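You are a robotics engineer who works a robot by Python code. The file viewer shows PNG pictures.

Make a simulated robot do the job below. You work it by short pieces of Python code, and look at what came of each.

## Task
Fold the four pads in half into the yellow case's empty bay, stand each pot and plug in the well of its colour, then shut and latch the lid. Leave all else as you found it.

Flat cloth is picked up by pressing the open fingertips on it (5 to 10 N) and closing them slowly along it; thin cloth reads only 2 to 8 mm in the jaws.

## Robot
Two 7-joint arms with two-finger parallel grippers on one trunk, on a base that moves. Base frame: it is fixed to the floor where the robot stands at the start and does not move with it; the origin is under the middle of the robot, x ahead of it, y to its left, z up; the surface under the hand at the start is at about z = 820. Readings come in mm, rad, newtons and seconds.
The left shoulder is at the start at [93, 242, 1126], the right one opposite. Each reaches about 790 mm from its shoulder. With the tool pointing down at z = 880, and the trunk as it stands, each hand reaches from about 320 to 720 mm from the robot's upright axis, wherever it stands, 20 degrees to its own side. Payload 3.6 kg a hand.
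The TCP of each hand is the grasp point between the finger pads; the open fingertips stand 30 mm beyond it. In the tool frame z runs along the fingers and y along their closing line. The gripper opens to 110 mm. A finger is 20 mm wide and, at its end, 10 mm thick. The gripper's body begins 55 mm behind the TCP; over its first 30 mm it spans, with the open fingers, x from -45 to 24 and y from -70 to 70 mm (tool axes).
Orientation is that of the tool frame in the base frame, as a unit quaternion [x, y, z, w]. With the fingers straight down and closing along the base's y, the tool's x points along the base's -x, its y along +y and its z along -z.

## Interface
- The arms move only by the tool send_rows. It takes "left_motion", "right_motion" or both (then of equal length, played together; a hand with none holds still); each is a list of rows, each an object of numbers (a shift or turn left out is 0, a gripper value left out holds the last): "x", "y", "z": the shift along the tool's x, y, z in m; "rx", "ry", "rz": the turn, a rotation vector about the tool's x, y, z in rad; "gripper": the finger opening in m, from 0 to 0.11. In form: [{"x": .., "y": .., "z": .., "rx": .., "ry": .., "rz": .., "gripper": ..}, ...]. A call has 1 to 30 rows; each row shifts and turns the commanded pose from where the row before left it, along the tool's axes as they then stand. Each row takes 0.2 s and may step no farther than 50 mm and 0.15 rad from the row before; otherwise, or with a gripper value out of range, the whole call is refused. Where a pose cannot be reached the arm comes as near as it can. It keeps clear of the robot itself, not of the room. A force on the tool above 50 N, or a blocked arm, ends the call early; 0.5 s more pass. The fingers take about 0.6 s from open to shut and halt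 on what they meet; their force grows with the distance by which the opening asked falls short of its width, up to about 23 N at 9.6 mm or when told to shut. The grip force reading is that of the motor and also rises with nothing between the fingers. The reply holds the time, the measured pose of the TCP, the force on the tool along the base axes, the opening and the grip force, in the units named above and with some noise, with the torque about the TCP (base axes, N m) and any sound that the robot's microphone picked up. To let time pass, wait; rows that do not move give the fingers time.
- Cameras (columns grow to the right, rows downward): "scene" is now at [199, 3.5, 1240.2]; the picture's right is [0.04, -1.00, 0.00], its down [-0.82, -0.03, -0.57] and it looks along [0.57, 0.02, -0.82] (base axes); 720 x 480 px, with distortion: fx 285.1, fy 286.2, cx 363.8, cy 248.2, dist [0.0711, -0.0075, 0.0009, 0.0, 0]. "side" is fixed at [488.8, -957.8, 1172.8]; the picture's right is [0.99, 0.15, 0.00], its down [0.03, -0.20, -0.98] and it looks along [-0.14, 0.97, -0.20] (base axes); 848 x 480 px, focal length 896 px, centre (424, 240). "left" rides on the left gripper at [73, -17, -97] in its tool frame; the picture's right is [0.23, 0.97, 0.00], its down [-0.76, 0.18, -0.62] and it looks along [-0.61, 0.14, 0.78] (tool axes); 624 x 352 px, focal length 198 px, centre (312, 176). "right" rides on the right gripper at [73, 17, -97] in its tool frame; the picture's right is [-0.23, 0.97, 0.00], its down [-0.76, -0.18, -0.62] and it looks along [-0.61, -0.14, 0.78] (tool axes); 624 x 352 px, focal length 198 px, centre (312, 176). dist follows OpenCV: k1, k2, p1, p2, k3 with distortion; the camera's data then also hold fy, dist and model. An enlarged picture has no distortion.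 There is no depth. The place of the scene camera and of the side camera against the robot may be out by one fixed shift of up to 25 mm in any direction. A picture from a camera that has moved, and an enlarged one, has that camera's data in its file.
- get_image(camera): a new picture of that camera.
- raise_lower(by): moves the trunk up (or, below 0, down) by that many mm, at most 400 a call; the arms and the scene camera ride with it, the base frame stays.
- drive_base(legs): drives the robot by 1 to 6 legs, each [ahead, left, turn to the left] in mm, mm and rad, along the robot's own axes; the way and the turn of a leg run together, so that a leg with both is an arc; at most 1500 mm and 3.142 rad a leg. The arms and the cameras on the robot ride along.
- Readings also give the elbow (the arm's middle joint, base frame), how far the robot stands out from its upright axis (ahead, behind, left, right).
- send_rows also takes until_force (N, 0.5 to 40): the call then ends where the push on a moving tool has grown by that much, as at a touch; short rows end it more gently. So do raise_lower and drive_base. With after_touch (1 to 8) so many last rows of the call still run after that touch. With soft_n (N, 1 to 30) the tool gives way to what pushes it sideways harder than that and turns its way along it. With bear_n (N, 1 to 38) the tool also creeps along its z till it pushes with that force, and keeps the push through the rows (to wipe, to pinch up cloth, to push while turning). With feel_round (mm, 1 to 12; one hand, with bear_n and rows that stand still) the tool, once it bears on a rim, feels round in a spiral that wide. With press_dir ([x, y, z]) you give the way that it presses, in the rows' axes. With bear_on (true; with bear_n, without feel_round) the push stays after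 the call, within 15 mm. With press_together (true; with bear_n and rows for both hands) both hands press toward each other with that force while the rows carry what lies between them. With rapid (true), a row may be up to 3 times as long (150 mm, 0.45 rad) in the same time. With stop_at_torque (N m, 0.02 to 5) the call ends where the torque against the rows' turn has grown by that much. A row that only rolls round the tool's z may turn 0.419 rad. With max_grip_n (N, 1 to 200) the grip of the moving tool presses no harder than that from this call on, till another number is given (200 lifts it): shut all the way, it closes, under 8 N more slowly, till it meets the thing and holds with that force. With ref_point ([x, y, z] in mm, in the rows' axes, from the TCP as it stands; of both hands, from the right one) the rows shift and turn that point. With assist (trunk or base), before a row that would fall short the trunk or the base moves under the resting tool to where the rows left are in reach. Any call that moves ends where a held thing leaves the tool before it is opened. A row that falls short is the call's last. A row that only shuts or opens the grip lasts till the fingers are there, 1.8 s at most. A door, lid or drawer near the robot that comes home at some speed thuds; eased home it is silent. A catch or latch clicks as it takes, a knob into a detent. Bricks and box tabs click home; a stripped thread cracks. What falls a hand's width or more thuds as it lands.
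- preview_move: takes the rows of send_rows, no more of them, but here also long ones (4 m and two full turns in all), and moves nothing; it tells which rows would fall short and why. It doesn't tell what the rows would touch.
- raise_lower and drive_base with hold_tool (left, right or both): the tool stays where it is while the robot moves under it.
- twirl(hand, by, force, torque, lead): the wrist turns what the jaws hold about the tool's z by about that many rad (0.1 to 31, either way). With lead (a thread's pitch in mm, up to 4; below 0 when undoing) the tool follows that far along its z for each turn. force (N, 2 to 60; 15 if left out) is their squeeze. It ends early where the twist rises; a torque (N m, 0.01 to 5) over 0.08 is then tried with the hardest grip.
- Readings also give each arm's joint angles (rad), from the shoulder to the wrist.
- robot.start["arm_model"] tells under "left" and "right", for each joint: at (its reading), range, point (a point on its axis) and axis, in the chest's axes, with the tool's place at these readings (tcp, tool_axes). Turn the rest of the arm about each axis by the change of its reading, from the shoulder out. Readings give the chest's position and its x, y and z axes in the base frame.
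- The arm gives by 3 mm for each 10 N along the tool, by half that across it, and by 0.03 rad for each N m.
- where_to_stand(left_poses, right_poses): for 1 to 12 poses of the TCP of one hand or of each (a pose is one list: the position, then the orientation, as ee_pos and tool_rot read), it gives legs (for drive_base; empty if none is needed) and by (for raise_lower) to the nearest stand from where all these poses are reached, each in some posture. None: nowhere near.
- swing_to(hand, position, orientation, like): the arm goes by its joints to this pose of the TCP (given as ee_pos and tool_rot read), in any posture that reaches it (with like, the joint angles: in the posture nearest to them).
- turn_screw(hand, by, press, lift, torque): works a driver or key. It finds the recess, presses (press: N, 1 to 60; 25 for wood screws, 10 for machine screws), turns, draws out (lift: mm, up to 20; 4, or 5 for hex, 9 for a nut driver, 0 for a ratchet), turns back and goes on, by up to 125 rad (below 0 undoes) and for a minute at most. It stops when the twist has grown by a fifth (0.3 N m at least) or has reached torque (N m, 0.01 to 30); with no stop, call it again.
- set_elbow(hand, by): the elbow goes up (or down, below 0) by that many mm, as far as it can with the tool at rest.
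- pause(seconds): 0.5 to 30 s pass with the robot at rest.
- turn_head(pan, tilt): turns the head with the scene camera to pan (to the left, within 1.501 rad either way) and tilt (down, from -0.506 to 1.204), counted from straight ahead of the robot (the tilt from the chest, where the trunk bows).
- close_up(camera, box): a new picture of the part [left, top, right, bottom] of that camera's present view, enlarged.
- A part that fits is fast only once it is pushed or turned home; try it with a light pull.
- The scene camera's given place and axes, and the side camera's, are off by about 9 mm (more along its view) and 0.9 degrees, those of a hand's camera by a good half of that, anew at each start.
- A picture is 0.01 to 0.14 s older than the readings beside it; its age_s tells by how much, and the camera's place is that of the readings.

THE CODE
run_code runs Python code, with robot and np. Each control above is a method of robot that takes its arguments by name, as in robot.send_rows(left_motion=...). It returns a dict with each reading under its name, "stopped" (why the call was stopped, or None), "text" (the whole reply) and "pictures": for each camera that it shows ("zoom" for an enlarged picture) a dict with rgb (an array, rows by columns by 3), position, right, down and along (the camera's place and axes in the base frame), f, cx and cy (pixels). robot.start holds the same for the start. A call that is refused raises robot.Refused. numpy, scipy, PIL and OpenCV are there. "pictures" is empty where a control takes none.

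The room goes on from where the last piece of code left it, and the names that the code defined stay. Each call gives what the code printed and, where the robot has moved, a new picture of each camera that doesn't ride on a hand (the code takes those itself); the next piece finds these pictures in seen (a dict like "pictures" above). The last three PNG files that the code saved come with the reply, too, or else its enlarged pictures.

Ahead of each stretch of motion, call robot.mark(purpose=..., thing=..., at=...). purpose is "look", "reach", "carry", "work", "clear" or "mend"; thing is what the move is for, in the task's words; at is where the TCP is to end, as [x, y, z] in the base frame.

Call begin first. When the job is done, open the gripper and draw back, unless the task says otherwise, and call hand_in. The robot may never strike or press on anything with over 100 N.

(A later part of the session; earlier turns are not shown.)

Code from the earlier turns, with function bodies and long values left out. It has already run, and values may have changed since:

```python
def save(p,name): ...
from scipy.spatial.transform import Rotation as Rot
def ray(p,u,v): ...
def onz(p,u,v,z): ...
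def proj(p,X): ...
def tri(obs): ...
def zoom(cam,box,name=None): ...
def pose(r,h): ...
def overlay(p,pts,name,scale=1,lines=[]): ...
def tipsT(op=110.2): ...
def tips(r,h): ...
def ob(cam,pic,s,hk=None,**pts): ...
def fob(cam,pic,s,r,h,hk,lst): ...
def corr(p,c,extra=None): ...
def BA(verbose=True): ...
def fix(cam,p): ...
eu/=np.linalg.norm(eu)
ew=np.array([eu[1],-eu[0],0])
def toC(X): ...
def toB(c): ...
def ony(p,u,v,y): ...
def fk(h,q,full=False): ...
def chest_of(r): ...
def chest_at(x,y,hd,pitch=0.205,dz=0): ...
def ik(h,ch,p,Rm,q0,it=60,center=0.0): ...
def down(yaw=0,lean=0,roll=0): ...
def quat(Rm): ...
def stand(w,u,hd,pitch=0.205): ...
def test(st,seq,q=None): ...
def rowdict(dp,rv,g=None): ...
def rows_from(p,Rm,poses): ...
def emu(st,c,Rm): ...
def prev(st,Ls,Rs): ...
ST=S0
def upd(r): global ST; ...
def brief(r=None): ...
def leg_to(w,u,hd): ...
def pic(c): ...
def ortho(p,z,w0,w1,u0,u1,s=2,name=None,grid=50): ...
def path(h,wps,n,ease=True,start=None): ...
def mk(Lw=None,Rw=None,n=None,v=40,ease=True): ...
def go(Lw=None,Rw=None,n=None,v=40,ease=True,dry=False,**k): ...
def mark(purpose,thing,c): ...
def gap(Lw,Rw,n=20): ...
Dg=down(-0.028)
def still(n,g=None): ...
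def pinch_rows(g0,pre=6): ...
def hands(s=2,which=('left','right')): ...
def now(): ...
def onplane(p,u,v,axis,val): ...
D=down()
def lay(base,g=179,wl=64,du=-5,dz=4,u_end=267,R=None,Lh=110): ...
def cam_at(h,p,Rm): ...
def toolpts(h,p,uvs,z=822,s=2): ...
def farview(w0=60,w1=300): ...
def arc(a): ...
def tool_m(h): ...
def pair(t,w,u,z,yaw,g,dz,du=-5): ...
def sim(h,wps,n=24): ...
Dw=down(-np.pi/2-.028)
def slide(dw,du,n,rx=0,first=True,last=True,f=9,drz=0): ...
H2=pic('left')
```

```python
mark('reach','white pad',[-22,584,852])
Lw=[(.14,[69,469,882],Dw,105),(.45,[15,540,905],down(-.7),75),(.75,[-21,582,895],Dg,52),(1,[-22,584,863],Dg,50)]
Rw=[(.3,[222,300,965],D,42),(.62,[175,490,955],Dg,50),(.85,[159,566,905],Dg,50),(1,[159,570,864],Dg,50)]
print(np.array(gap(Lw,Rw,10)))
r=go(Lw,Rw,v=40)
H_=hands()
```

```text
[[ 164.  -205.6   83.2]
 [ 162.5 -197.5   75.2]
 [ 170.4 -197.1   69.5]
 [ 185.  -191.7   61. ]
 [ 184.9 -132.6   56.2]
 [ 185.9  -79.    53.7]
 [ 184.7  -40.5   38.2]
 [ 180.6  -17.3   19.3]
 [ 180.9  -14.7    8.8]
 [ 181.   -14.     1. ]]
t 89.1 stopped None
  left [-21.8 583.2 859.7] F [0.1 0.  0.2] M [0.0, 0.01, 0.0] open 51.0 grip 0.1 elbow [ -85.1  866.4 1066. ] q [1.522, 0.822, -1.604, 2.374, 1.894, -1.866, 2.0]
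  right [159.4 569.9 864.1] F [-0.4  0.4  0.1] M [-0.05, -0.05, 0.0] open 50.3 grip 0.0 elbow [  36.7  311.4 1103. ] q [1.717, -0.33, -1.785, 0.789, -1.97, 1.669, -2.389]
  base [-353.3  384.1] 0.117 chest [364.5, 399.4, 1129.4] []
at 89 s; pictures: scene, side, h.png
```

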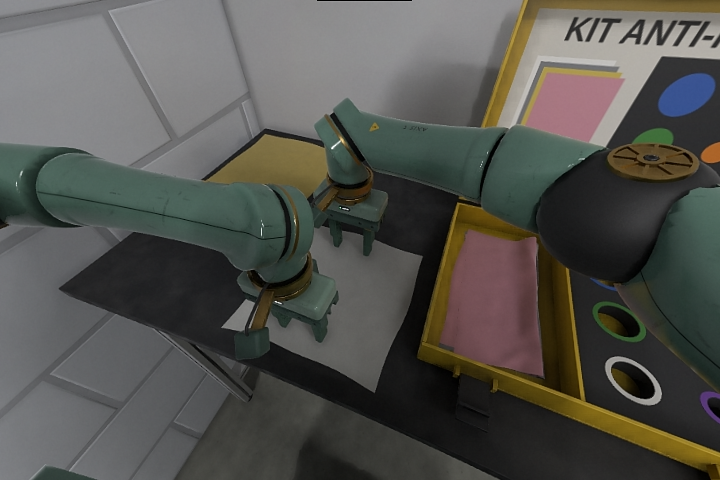

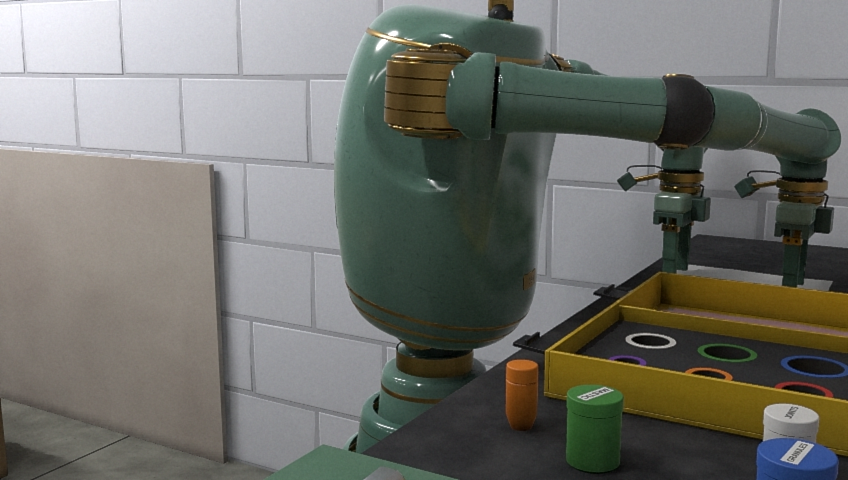

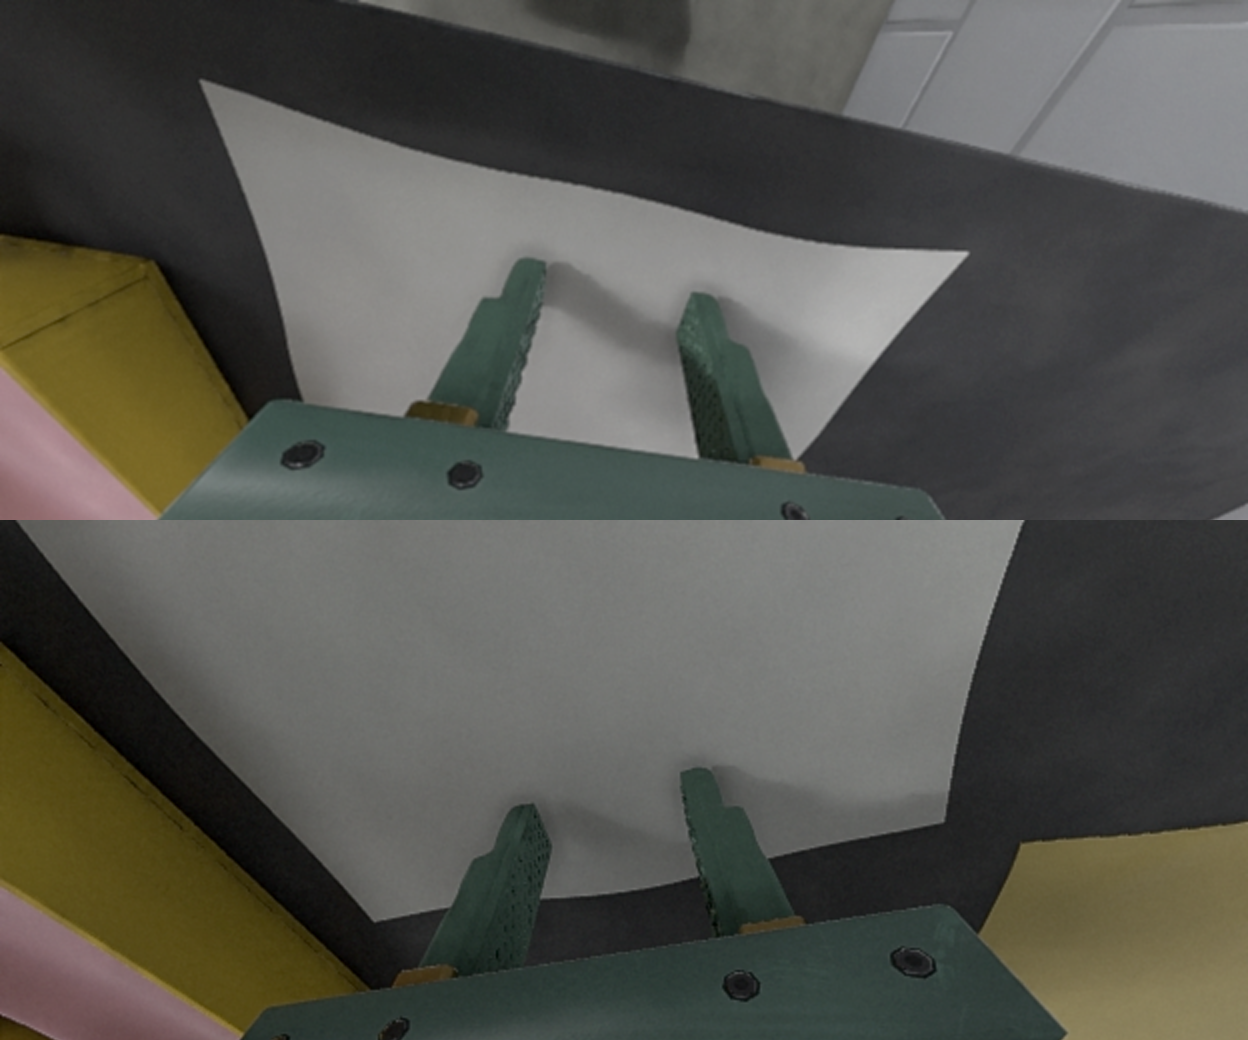

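```python
l_=toolpts('left',H_['left'],[(199,78),(970,252)]);r_=toolpts('right',H_['right'],[(374,402),(945,302)]);print(l_,r_)
ol=(l_[0][1]+l_[1][1])/2;or_=(r_[0][1]+r_[1][1])/2;print(ol,or_)
for h in('left','right'): print(h,Rot.from_matrix(pose(ST,h)[1].T@Dg).as_rotvec()*1000)
def first_row(h,off,Rt): return rowdict([0,np.clip(off+2.5,-4,4),0],Rot.from_matrix(pose(ST,h)[1].T@Rt).as_rotvec())
mark('work','white pad',[-22,583,850])
upd(robot.send_rows(left_motion=[first_row('left',ol,Dg)]+still(4),right_motion=[first_row('right',or_,Dg)]+still(4),bear_n=8));brief();print(tool_m('left'),tool_m('right'))
```

```text
[array([  39. , -128.9,   41.3]), array([ 41.9, 122.3,  39.5])] [array([ -38. , -127.8,   39.8]), array([-38. , 124.9,  40. ])]
-3.305126995345937 -1.4148647073267284
left [-7.5 -6.6 -9.9]
right [ 0.7 -6.3  0.3]
t 91.2 stopped None
  left [-22.5 582.1 849.6] F [1.4 2.7 7.3] M [0.1, -0.05, -0.02] open 50.7 grip 0.1 elbow [ -83.7  862.3 1060. ] q [1.501, 0.808, -1.623, 2.36, 1.855, -1.864, 2.023]
  right [159.1 570.8 854.1] F [-2.  -0.9  9.2] M [0.08, -0.02, 0.03] open 50.0 grip 0.1 elbow [  34.5  314.8 1095.8] q [1.695, -0.342, -1.794, 0.766, -1.976, 1.648, -2.388]
  base [-353.3  384.1] 0.115 chest [363.3, 399.4, 1129.6] []
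(array([-0.2,  3.1, -7.3]), array([-0.1, -0. ,  0. ]), np.float64(2.618772570485318)) (array([ 1.5, -1.6, -9.2]), array([-0.1,  0. , -0. ]), np.float64(14.066764975845778))
at 91 s; pictures: scene, side
```

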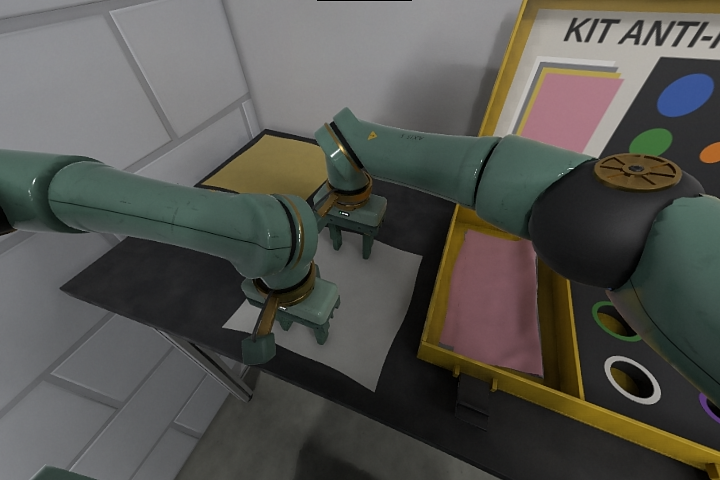

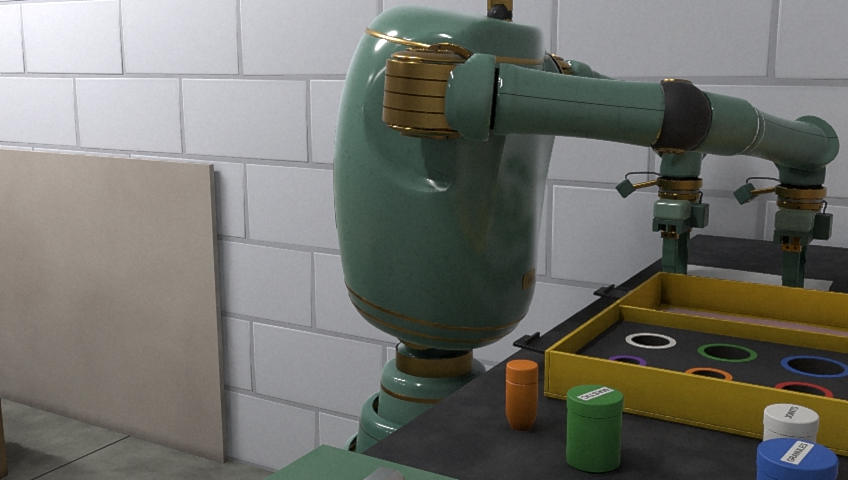

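```python
Lr=pinch_rows(50.5,0)[:-1];Rr=pinch_rows(50.5,0)[:-1];Rr[0]['rx']=-0.002
upd(robot.send_rows(left_motion=Lr,right_motion=Rr,bear_n=7.5));brief()
H_=hands();zoom('scene',[180,180,460,410],'z1.png');
```

```text
t 98.3 stopped None
  left [-22.2 582.5 849.8] F [-0.3  0.5  7. ] M [-0.02, 0.03, 0.0] open 8.5 grip 22.7 elbow [ -85.5  863.7 1060. ] q [1.499, 0.815, -1.62, 2.363, 1.848, -1.855, 2.012]
  right [158.5 571.5 854.1] F [2.  2.2 7.9] M [0.0, -0.08, 0.0] open 6.5 grip 3.8 elbow [  35.7  312.3 1097.1] q [1.696, -0.333, -1.794, 0.787, -1.979, 1.637, -2.367]
  base [-353.3  384.1] 0.117 chest [363.6, 399.7, 1129.6] []
at 98 s; pictures: scene, side, h.png, z1.png
```

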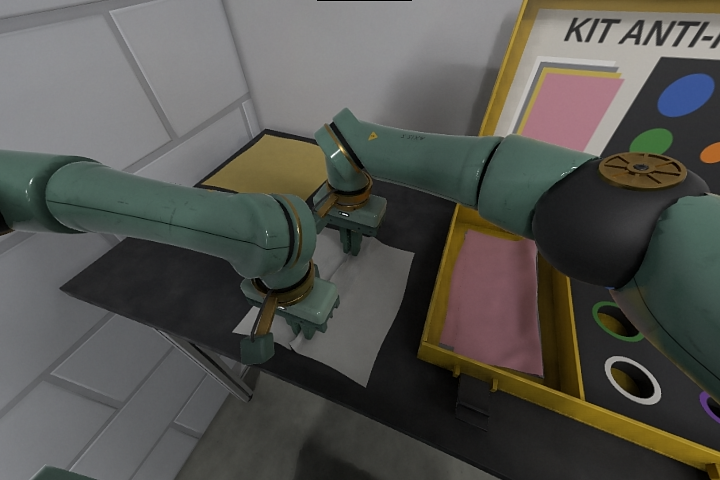

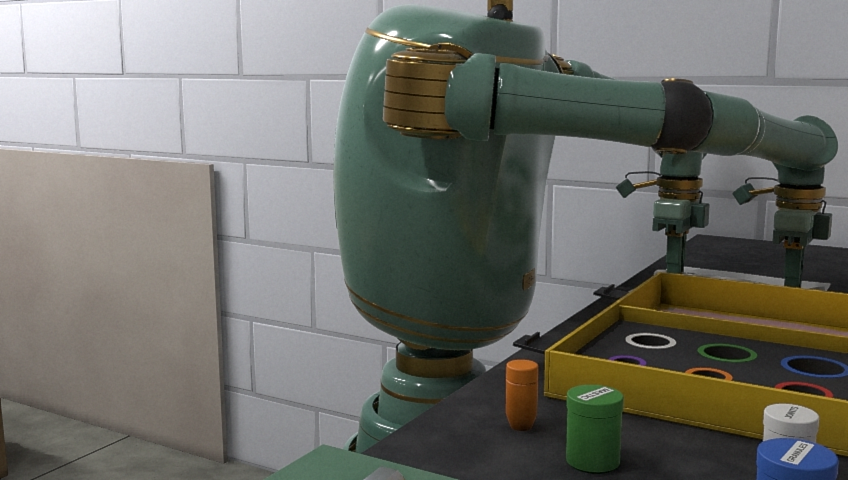

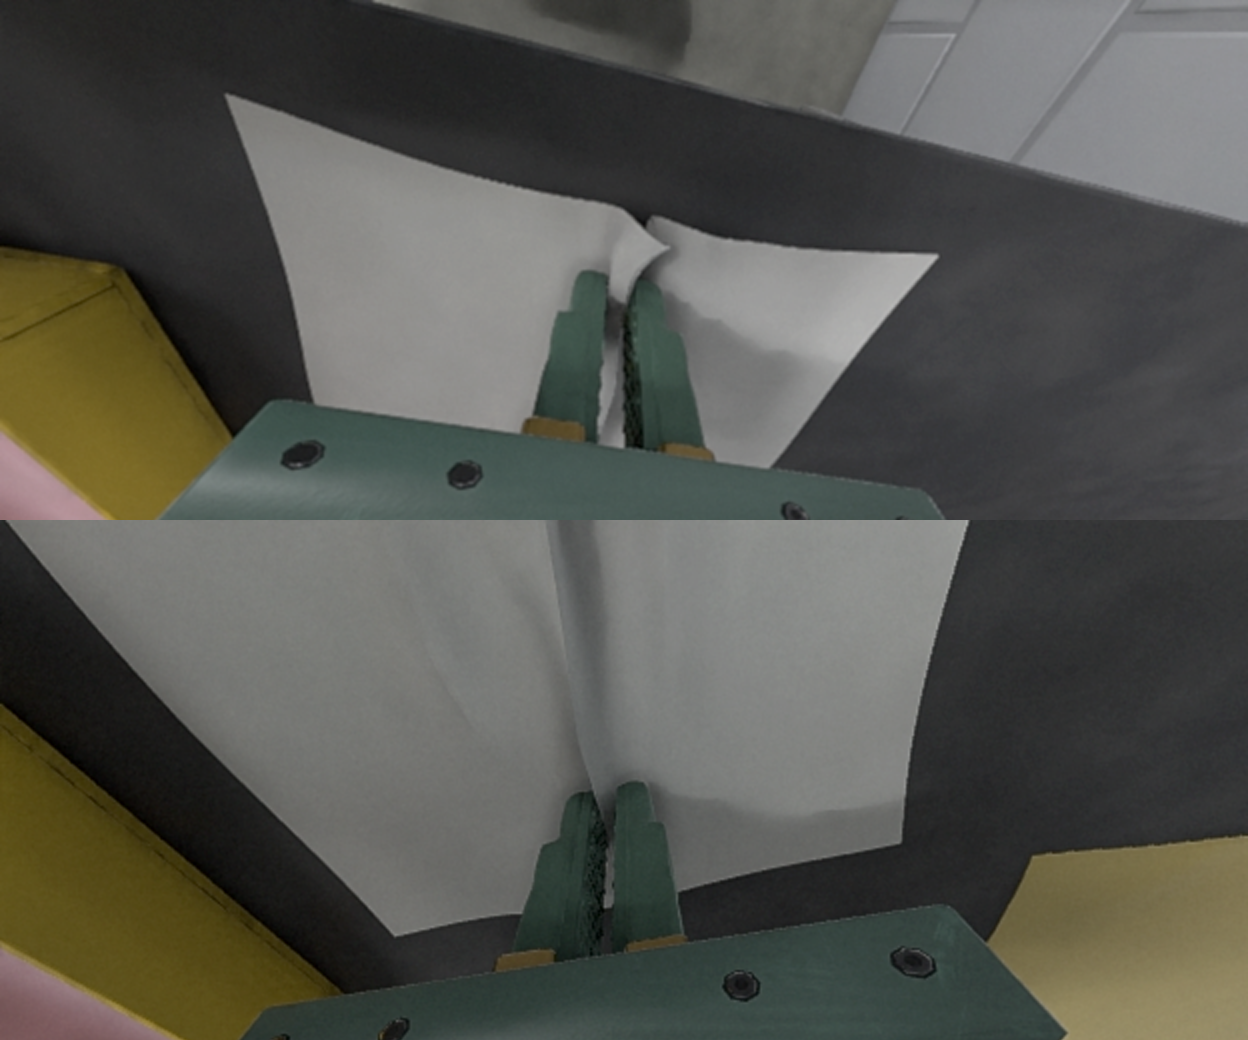

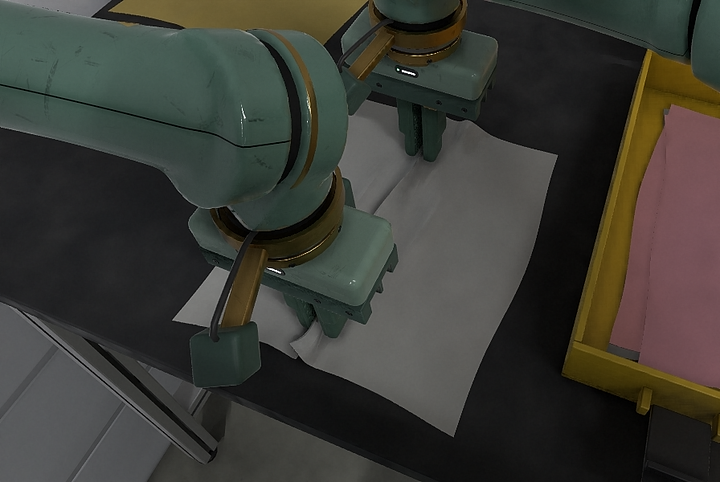

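```python
print(toolpts('left',H_['left'],[(225,93),(939,255)]),toolpts('right',H_['right'],[(394,417),(901,323)]))
pp=[pair(.22,-21,582,915,-.028,180,4,-6),pair(.44,5,548,1005,-.02,179.5,4,-6),pair(.67,35,480,1030,-.01,179,4),pair(1,60,374,1020,0,178.5,4)]
mark('carry','white pad',[60,374,1018])
r=go([p[0] for p in pp],[p[1] for p in pp],v=30)
H_=hands();zoom('side',[600,60,848,330],'z2.png');
```

```text
[array([  39.6, -114.4,   30.2]), array([ 40.9, 103.2,  30.2])] [array([ -40.7, -113.1,   29.3]), array([-37.6, 104.3,  31.3])]
t 103.1 stopped None
  left [  60.9  372.9 1016.2] F [ 0.7  0.  -0.1] M [-0.05, -0.01, 0.01] open 2.7 grip 9.5 elbow [  17.8  658.5 1196.3] q [2.004, 0.066, -1.543, 1.693, 2.435, -1.936, 2.149]
  right [ 240.6  369.7 1022.2] F [-0.7  0.5  0.2] M [-0.03, -0.01, -0.01] open 2.0 grip 22.6 elbow [  68.9  138.1 1208. ] q [2.07, 0.246, -1.773, 1.203, -1.876, 1.904, -2.719]
  base [-353.3  384.1] 0.117 chest [364.7, 399.1, 1128.5] []
at 104 s; pictures: scene, side, h.png, z2.png
```

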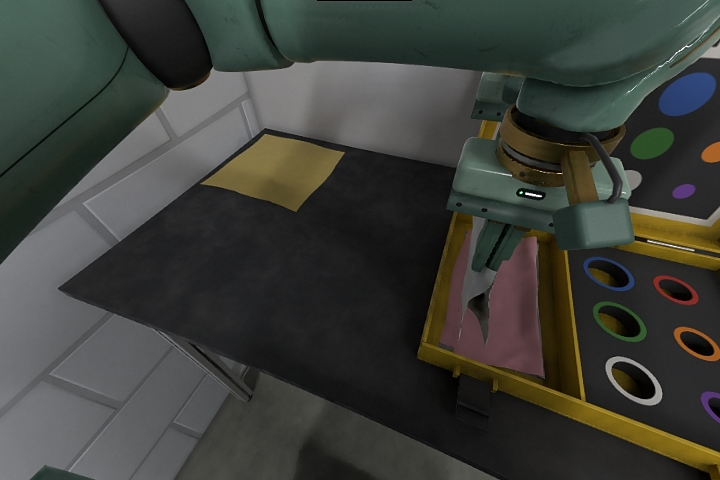

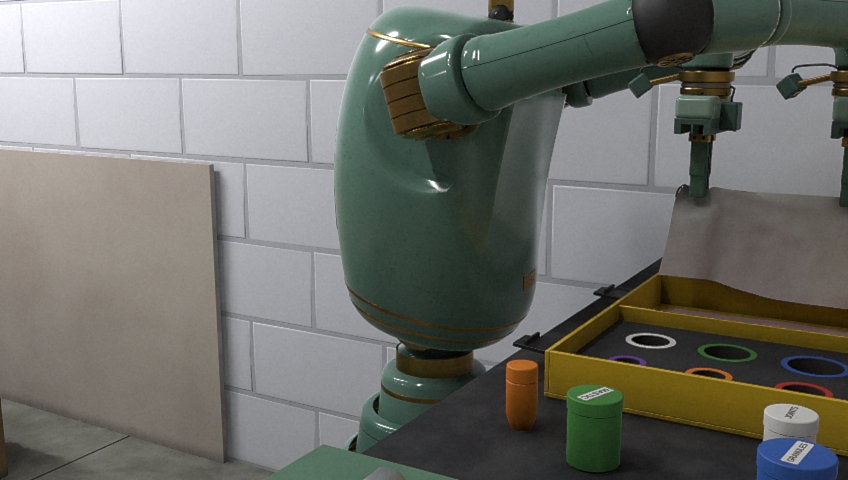

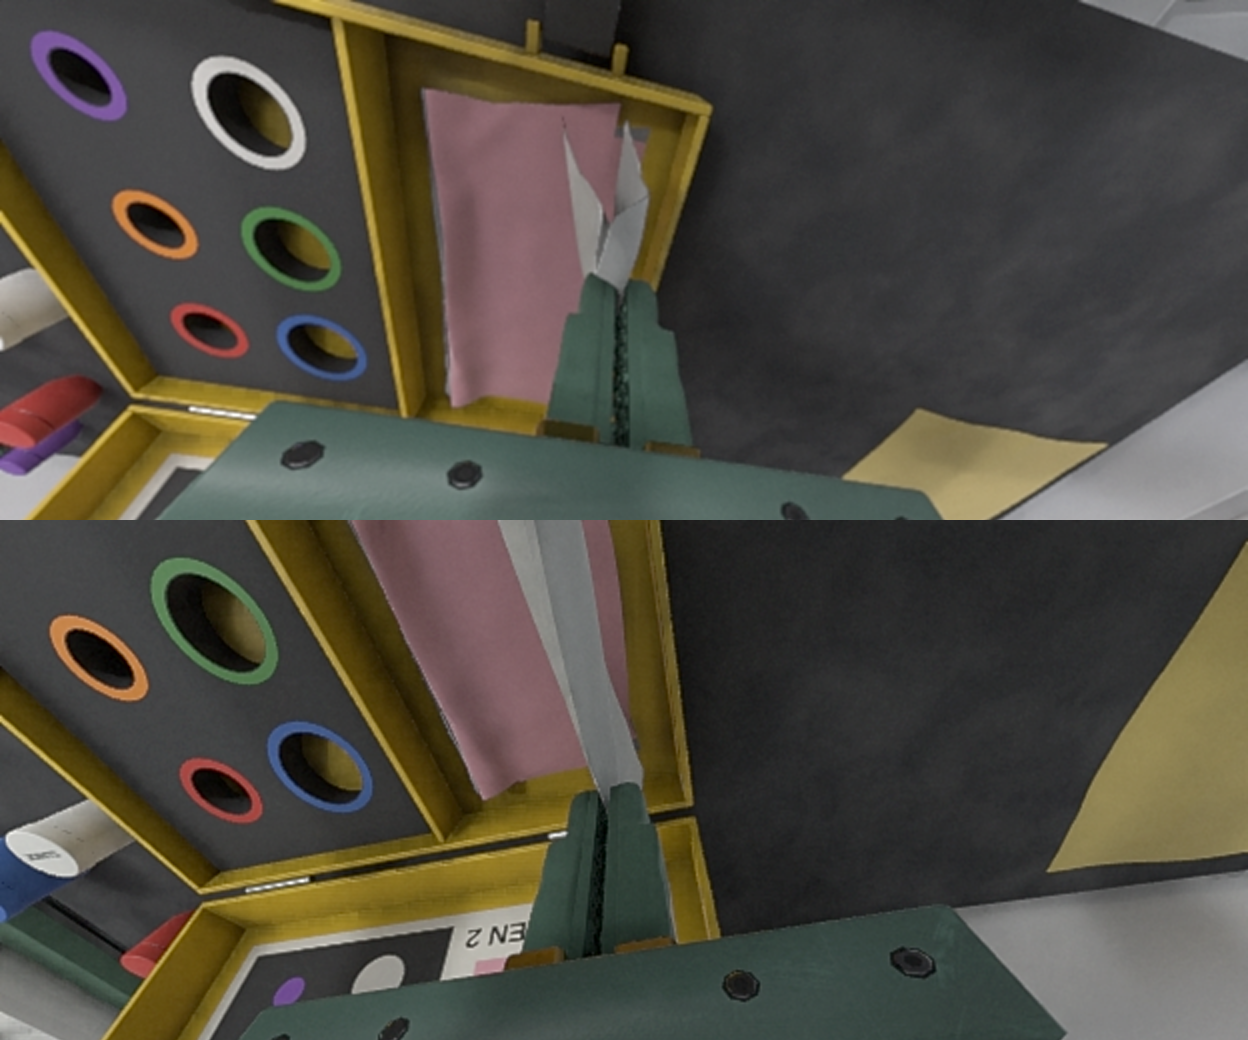

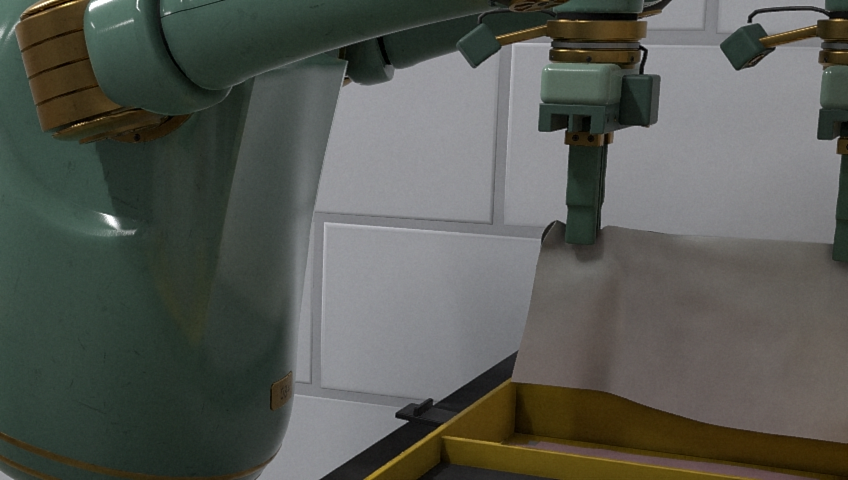

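```python
zs=zoom('scene',[430,240,540,360]);overlay(zs,[],'z1.png',1.5)
zl=zoom('left',[240,40,380,160]);overlay(zl,[],'z2.png',1.5)
zd=zoom('side',[600,60,848,330])
for uv in[(512,381),(600,390),(700,420),(848,443)]: print([onplane(fix('side',zd),*uv,1,u) for u in(370,340)])
X,e=tri([(fix('left',H_['left']),563/2,118/2),(fix('side',zd),512,381)]);print(toC(X),e)
X,e=tri([(fix('left',H_['left']),627/2,121/2),(fix('scene',seen['scene']),460,345)]);print(toC(X),e)
```

```text
[array([ 11.4, 370. , 877.5]), array([ 19.5, 340. , 884.6])]
[array([ 77.7, 370. , 878.5]), array([ 84.1, 340. , 885.6])]
[array([149.8, 370. , 864.9]), array([154.4, 340. , 872.3])]
[array([248.2, 370. , 861.4]), array([250.3, 340. , 868.9])]
[ 22.  337.  885.6] [1.6, 1.6]
[ 17.2 366.3 878.7] [3.2, 3.2]
at 105 s; pictures: z1.png, z2.png
```

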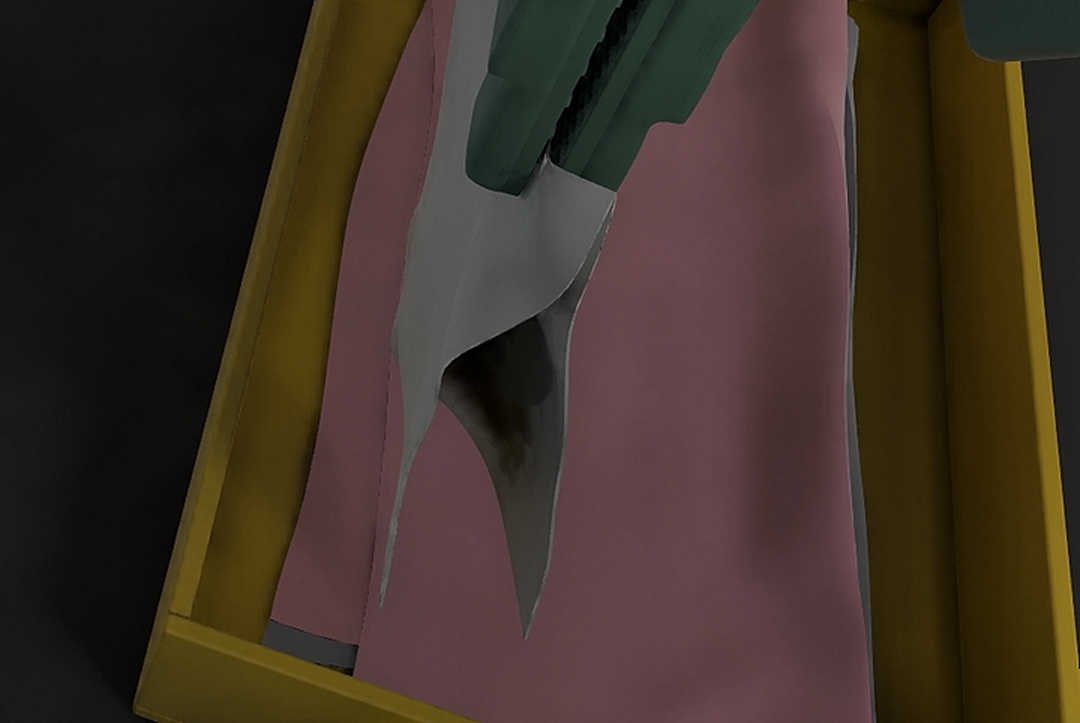

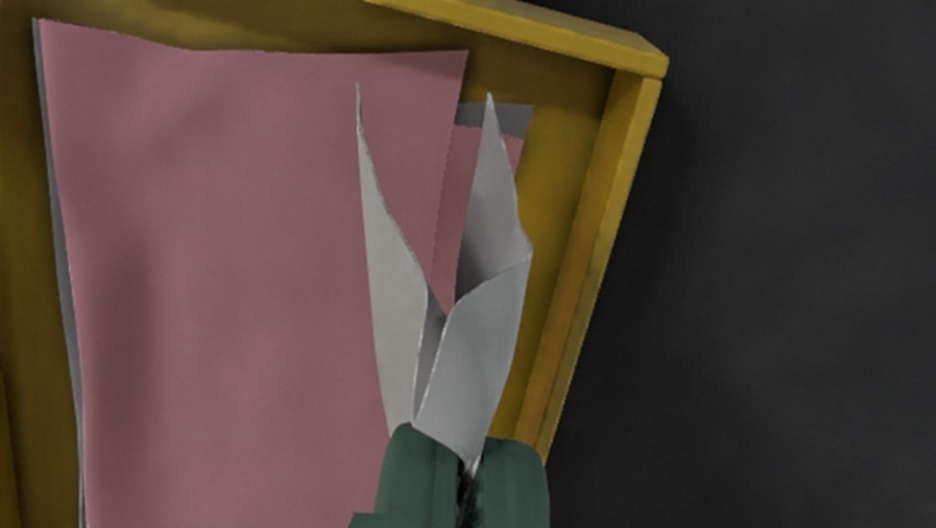

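```python
base=834
Dl=down(0,.04)
Lp=[(.14,384,130,Dl),(.26,396,111,Dl),(.36,391,101,Dl),(.5,364,89,Dl),(.65,333,64,Dl),(.82,297,36,D),(1,263,14,D)]
Rp=[(.14,380,144),(.26,387,127),(.36,383,115),(.5,358,100),(.65,329,72),(.82,294,41),(1,260,16)]
Lw=[(t,[62,u+2.5,base+z+27.6],R_) for t,u,z,R_ in Lp]
Rw=[(t,[62+np.sqrt(179**2-(z-l[2])**2-(u-l[1])**2),u-1,base+z+31.6],l[3]) for (t,u,z),l in zip(Rp,Lp)]
mark('work','white pad',Lw[-1][1])
r=go(Lw,Rw,n=18)
H_=hands();zoom('scene',[400,160,660,420],'z1.png');
```

```text
t 108.9 stopped None
  left [ 61.6 265.3 875.9] F [ 0.5 -0.1  0.1] M [0.0, 0.02, 0.0] open 2.7 grip 9.3 elbow [  14.8  550.7 1092. ] q [1.67, -0.284, -1.658, 1.333, 2.039, -1.798, 2.075]
  right [240.  259.6 880.8] F [-0.2  0.1  0. ] M [0.0, -0.01, -0.01] open 2.0 grip 23.3 elbow [  60.6   41.9 1134.1] q [1.838, 0.565, -1.84, 1.457, -1.967, 1.606, -2.634]
  base [-353.3  384.1] 0.117 chest [364.6, 399.2, 1128.8] []
at 109 s; pictures: scene, side, h.png, z1.png
```

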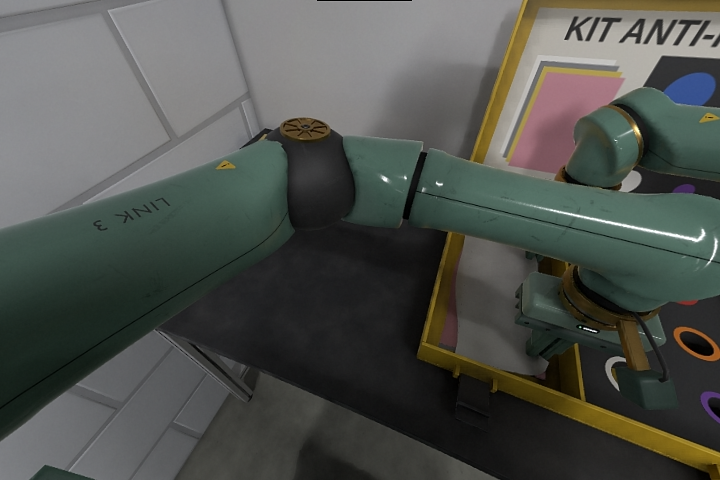

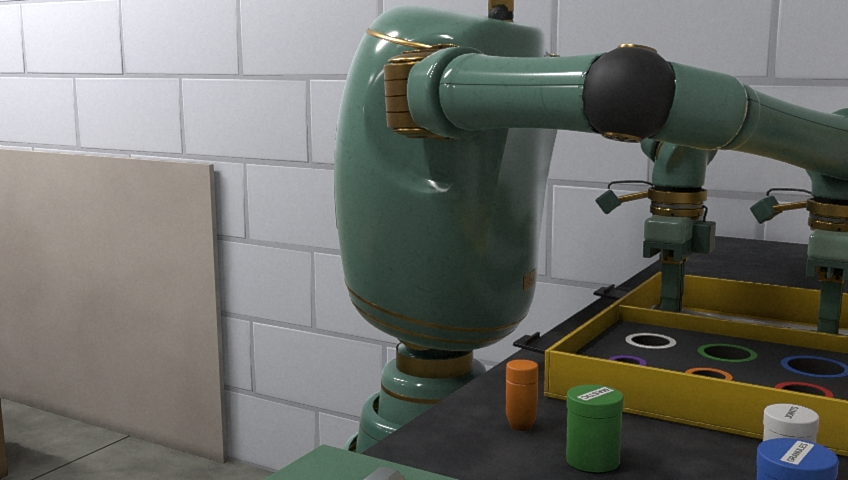

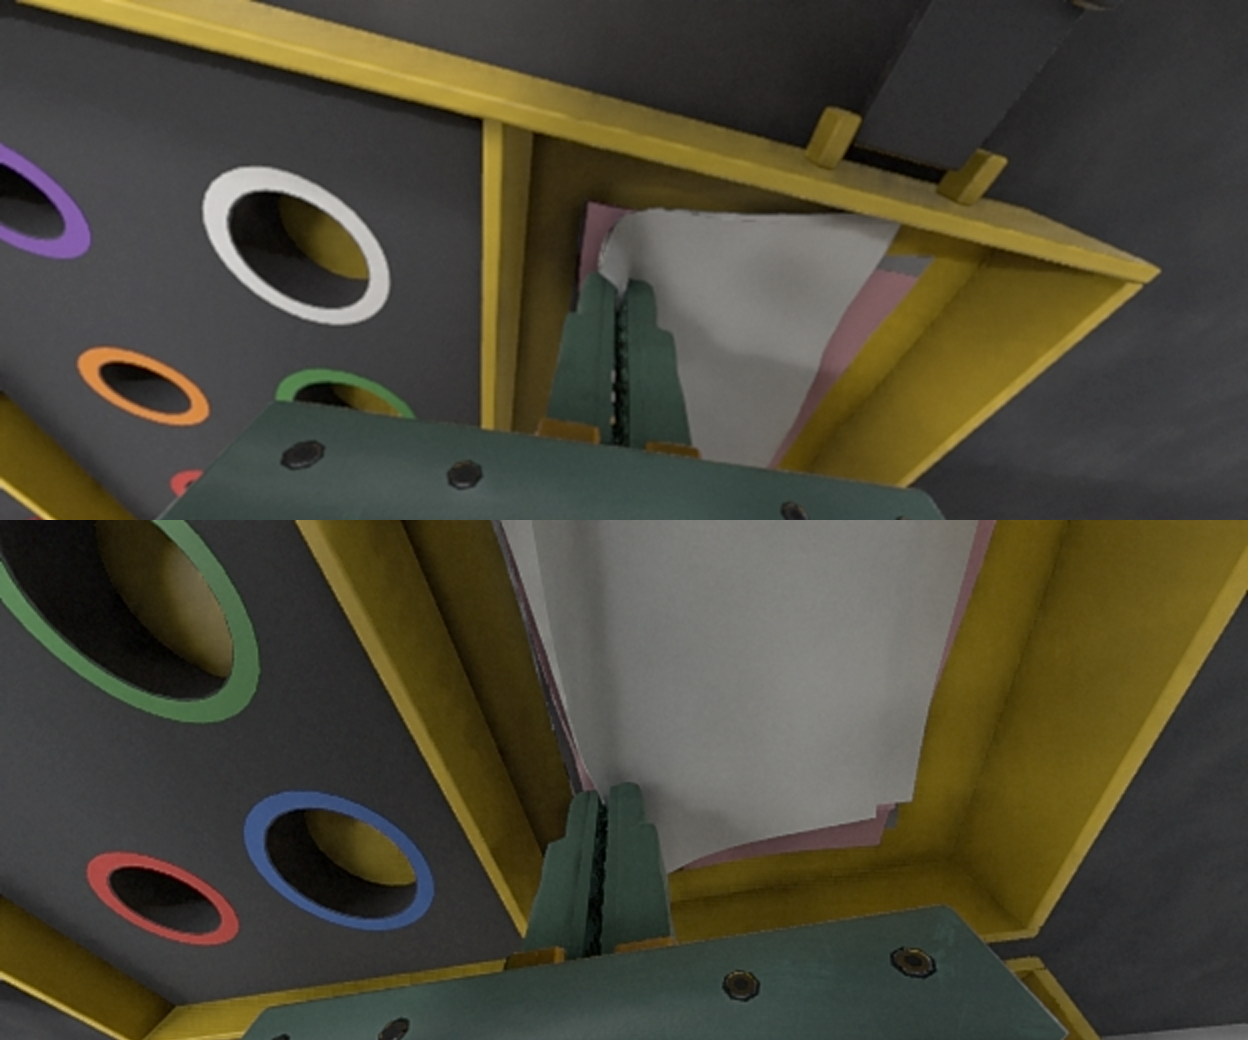

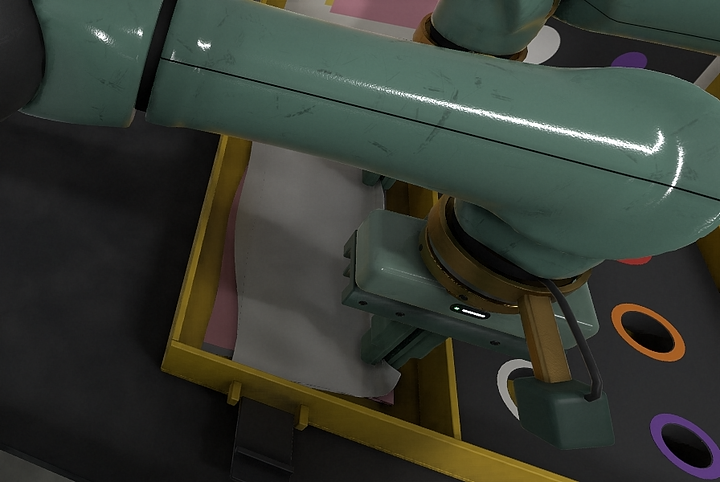

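```python
mark('clear','white pad',[62,264,937])
r=go([(.3,[61.5,263,876],D,24),(.55,[61.5,257,881],D,25),(1,[62,264,937],D,34)],[(.3,[240,259,881],D,24),(.55,[240,253,886],D,25),(1,[236,259,944],D,34)],n=8,ease=False)
H_=hands()
Dy=down(.785,.14)
tipoff=lambda R_: np.array([ (R_[:,2]*30)@ew,(R_[:,2]*30)@eu,R_[2,2]*30])
y0=np.array([289,797,830.])-tipoff(Dy);print(y0)
Lw=[(.25,[80,390,950],down(.1),60),(.62,[205,650,930],down(.5,.08),100),(.88,y0+[-4,-6,22],Dy,110),(1,y0,Dy,110)]
print(sim('left',Lw,12)[-5:])
go(Lw+[],dry=True,v=44)
y1=y0+[-280,-279,-10]
print(robot.preview_move(left_motion=rows_from(*pose(ST,'left'),[(toB(y0),Dy),(toB(y0-[0,0,10]),Dy),(toB((y0+y1)/2-[0,0,5]),Dy),(toB(y1),Dy)]))['text'])
```

```text
t 111.1 stopped None
  left [ 62.4 264.2 938. ] F [-0.1 -0.1  0. ] M [0.01, -0.03, 0.0] open 34.7 grip 0.0 elbow [  16.2  550.2 1133.1] q [1.808, -0.284, -1.59, 1.34, 2.208, -1.88, 2.114]
  right [236.8 258.8 944.2] F [-0.2  0.1  0. ] M [-0.01, -0.03, -0.01] open 34.3 grip 0.0 elbow [  54.7   35.2 1170. ] q [1.967, 0.585, -1.829, 1.496, -1.925, 1.717, -2.679]
  base [-353.2  384. ] 0.115 chest [364.7, 399.1, 1128.7] []
[286.  794.  859.7]
[[ 235.   705.3  918.2  -38.8  825.2 1109.4    0.    17.1    6.4  -15.2   13.2   20.2  -18.5   17.5]
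 [ 267.1  762.4  898.9  -31.8  814.4 1097.6    0.    16.7    6.   -14.9   10.5   19.4  -17.9   15.9]
 [ 282.   788.   881.8  -23.8  801.2 1089.7    0.1   16.4    5.5  -14.8    8.7   18.8  -17.3   15.4]
 [ 285.2  792.7  869.1  -21.1  795.5 1083.6    0.    16.2    5.3  -14.8    8.2   18.6  -16.9   14.9]
 [ 286.   794.   859.7  -20.   792.4 1079.1    0.    16.1    5.2  -14.8    7.9   18.5  -16.7   14.6]]
PREVIEW 25 every row is in reach
every row is in reach
at 111 s; pictures: scene, side, h.png
```

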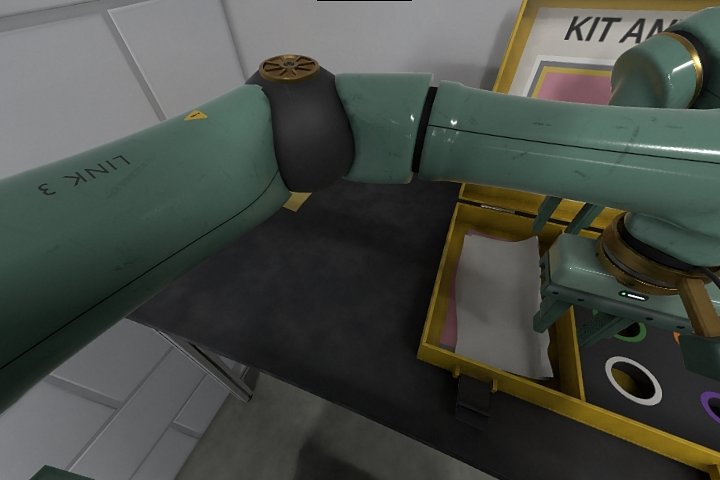

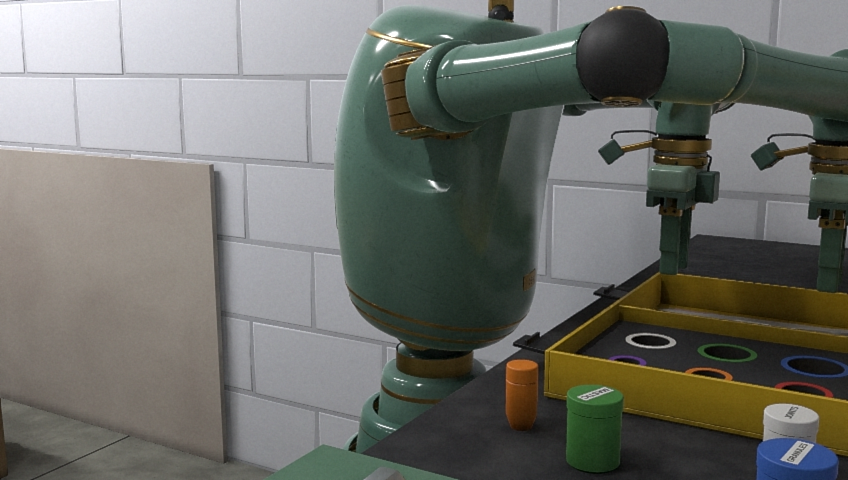

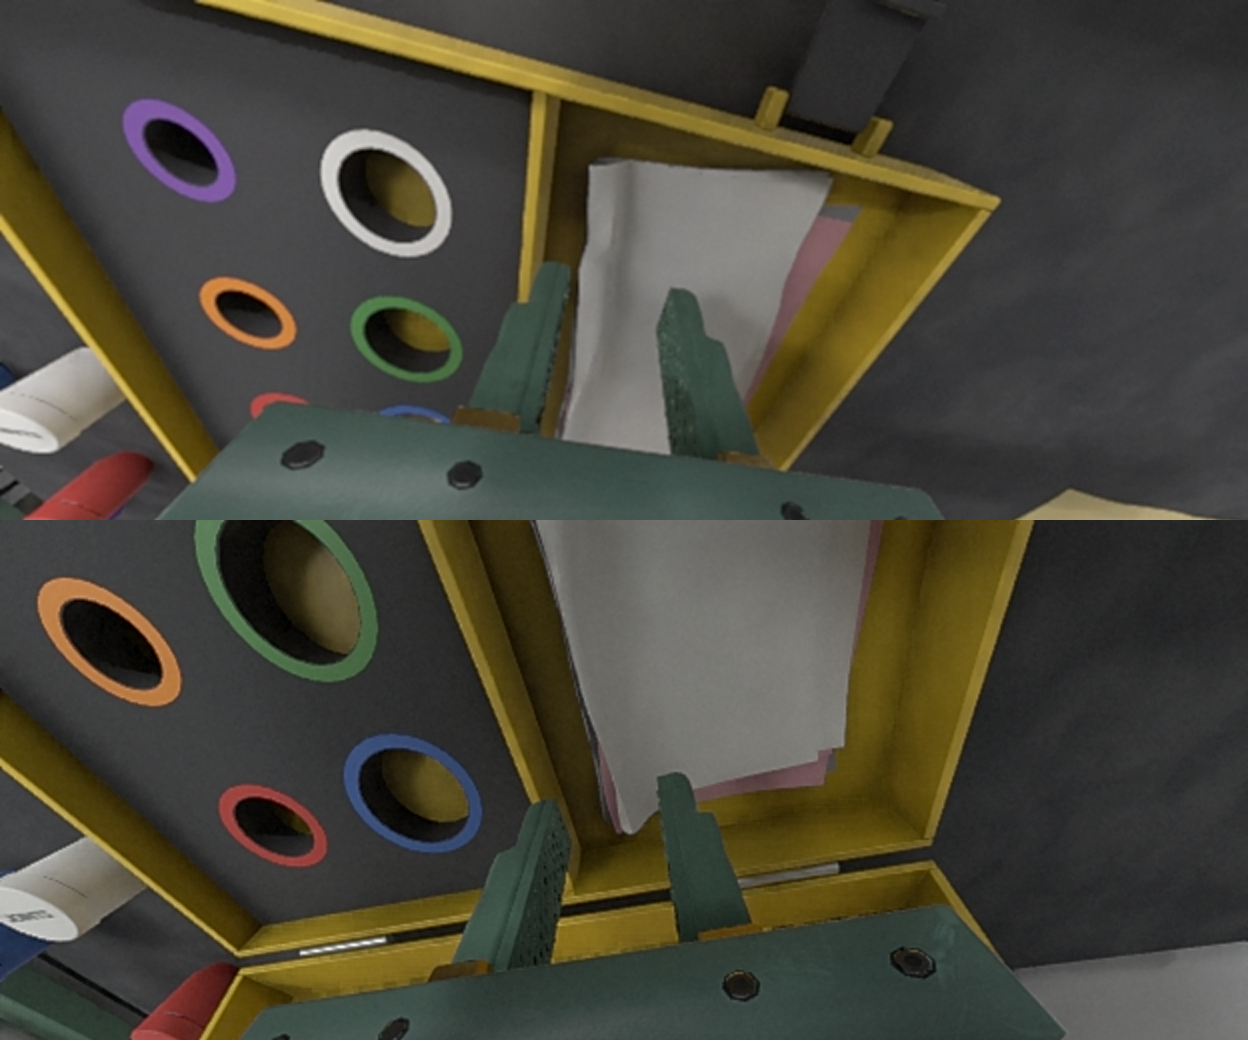

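```python
Dy=down(.785,.10);y0=np.array([289,797,831.])-tipoff(Dy)
Lw=[(.25,[80,390,950],down(.1),60),(.62,[205,650,930],down(.5,.06),100),(.88,y0+[-4,-6,22],Dy,110),(1,y0,Dy,110)]
mark('reach','yellow pad',y0-[0,0,10])
r=go(Lw,v=44)
if r:
    upd(robot.send_rows(left_motion=[rowdict([0,0,0],Rot.from_matrix(pose(ST,'left')[1].T@Dy).as_rotvec())]+still(4),bear_n=8));brief();print(tool_m('left'))
    H2=pic('left');overlay(H2,[],'z2.png',2);zoom('scene',[170,100,370,240],'z1.png')
```

```text
t 116.4 stopped None
  left [287.  795.8 860.3] F [0.1 0.  0.3] M [-0.01, 0.0, 0.0] open 109.8 grip 0.1 elbow [ -14.4  781.4 1080. ] q [1.606, 0.476, -1.454, 0.693, 1.883, -1.702, 1.408]
  right [236.9 259.  944.1] F [-0.5  0.3  0.1] M [-0.03, -0.07, -0.01] open 34.3 grip 0.1 elbow [  54.7   35.2 1170. ] q [1.962, 0.585, -1.829, 1.492, -1.925, 1.716, -2.679]
  base [-353.3  384.1] 0.117 chest [364.5, 399.3, 1130.1] []
t 117.6 stopped None
  left [288.  795.9 852.5] F [-0.7 -1.1  8.2] M [0.13, 0.16, 0.0] open 109.8 grip 0.1 elbow [ -12.2  775.9 1075.8] q [1.592, 0.454, -1.45, 0.646, 1.871, -1.682, 1.388]
  right [236.4 258.3 944.5] F [-0.2  0.2  0.1] M [-0.02, -0.04, -0.01] open 34.3 grip 0.1 elbow [  54.7   35.2 1170. ] q [1.962, 0.585, -1.829, 1.492, -1.925, 1.716, -2.679]
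  base [-353.2  384. ] 0.115 chest [363.5, 398.9, 1130.2] []
(array([ 0.3, -0.7, -8.3]), array([-0.2,  0.1,  0. ]), np.float64(24.442594949170395))
at 118 s; pictures: scene, side, z2.png, z1.png
```

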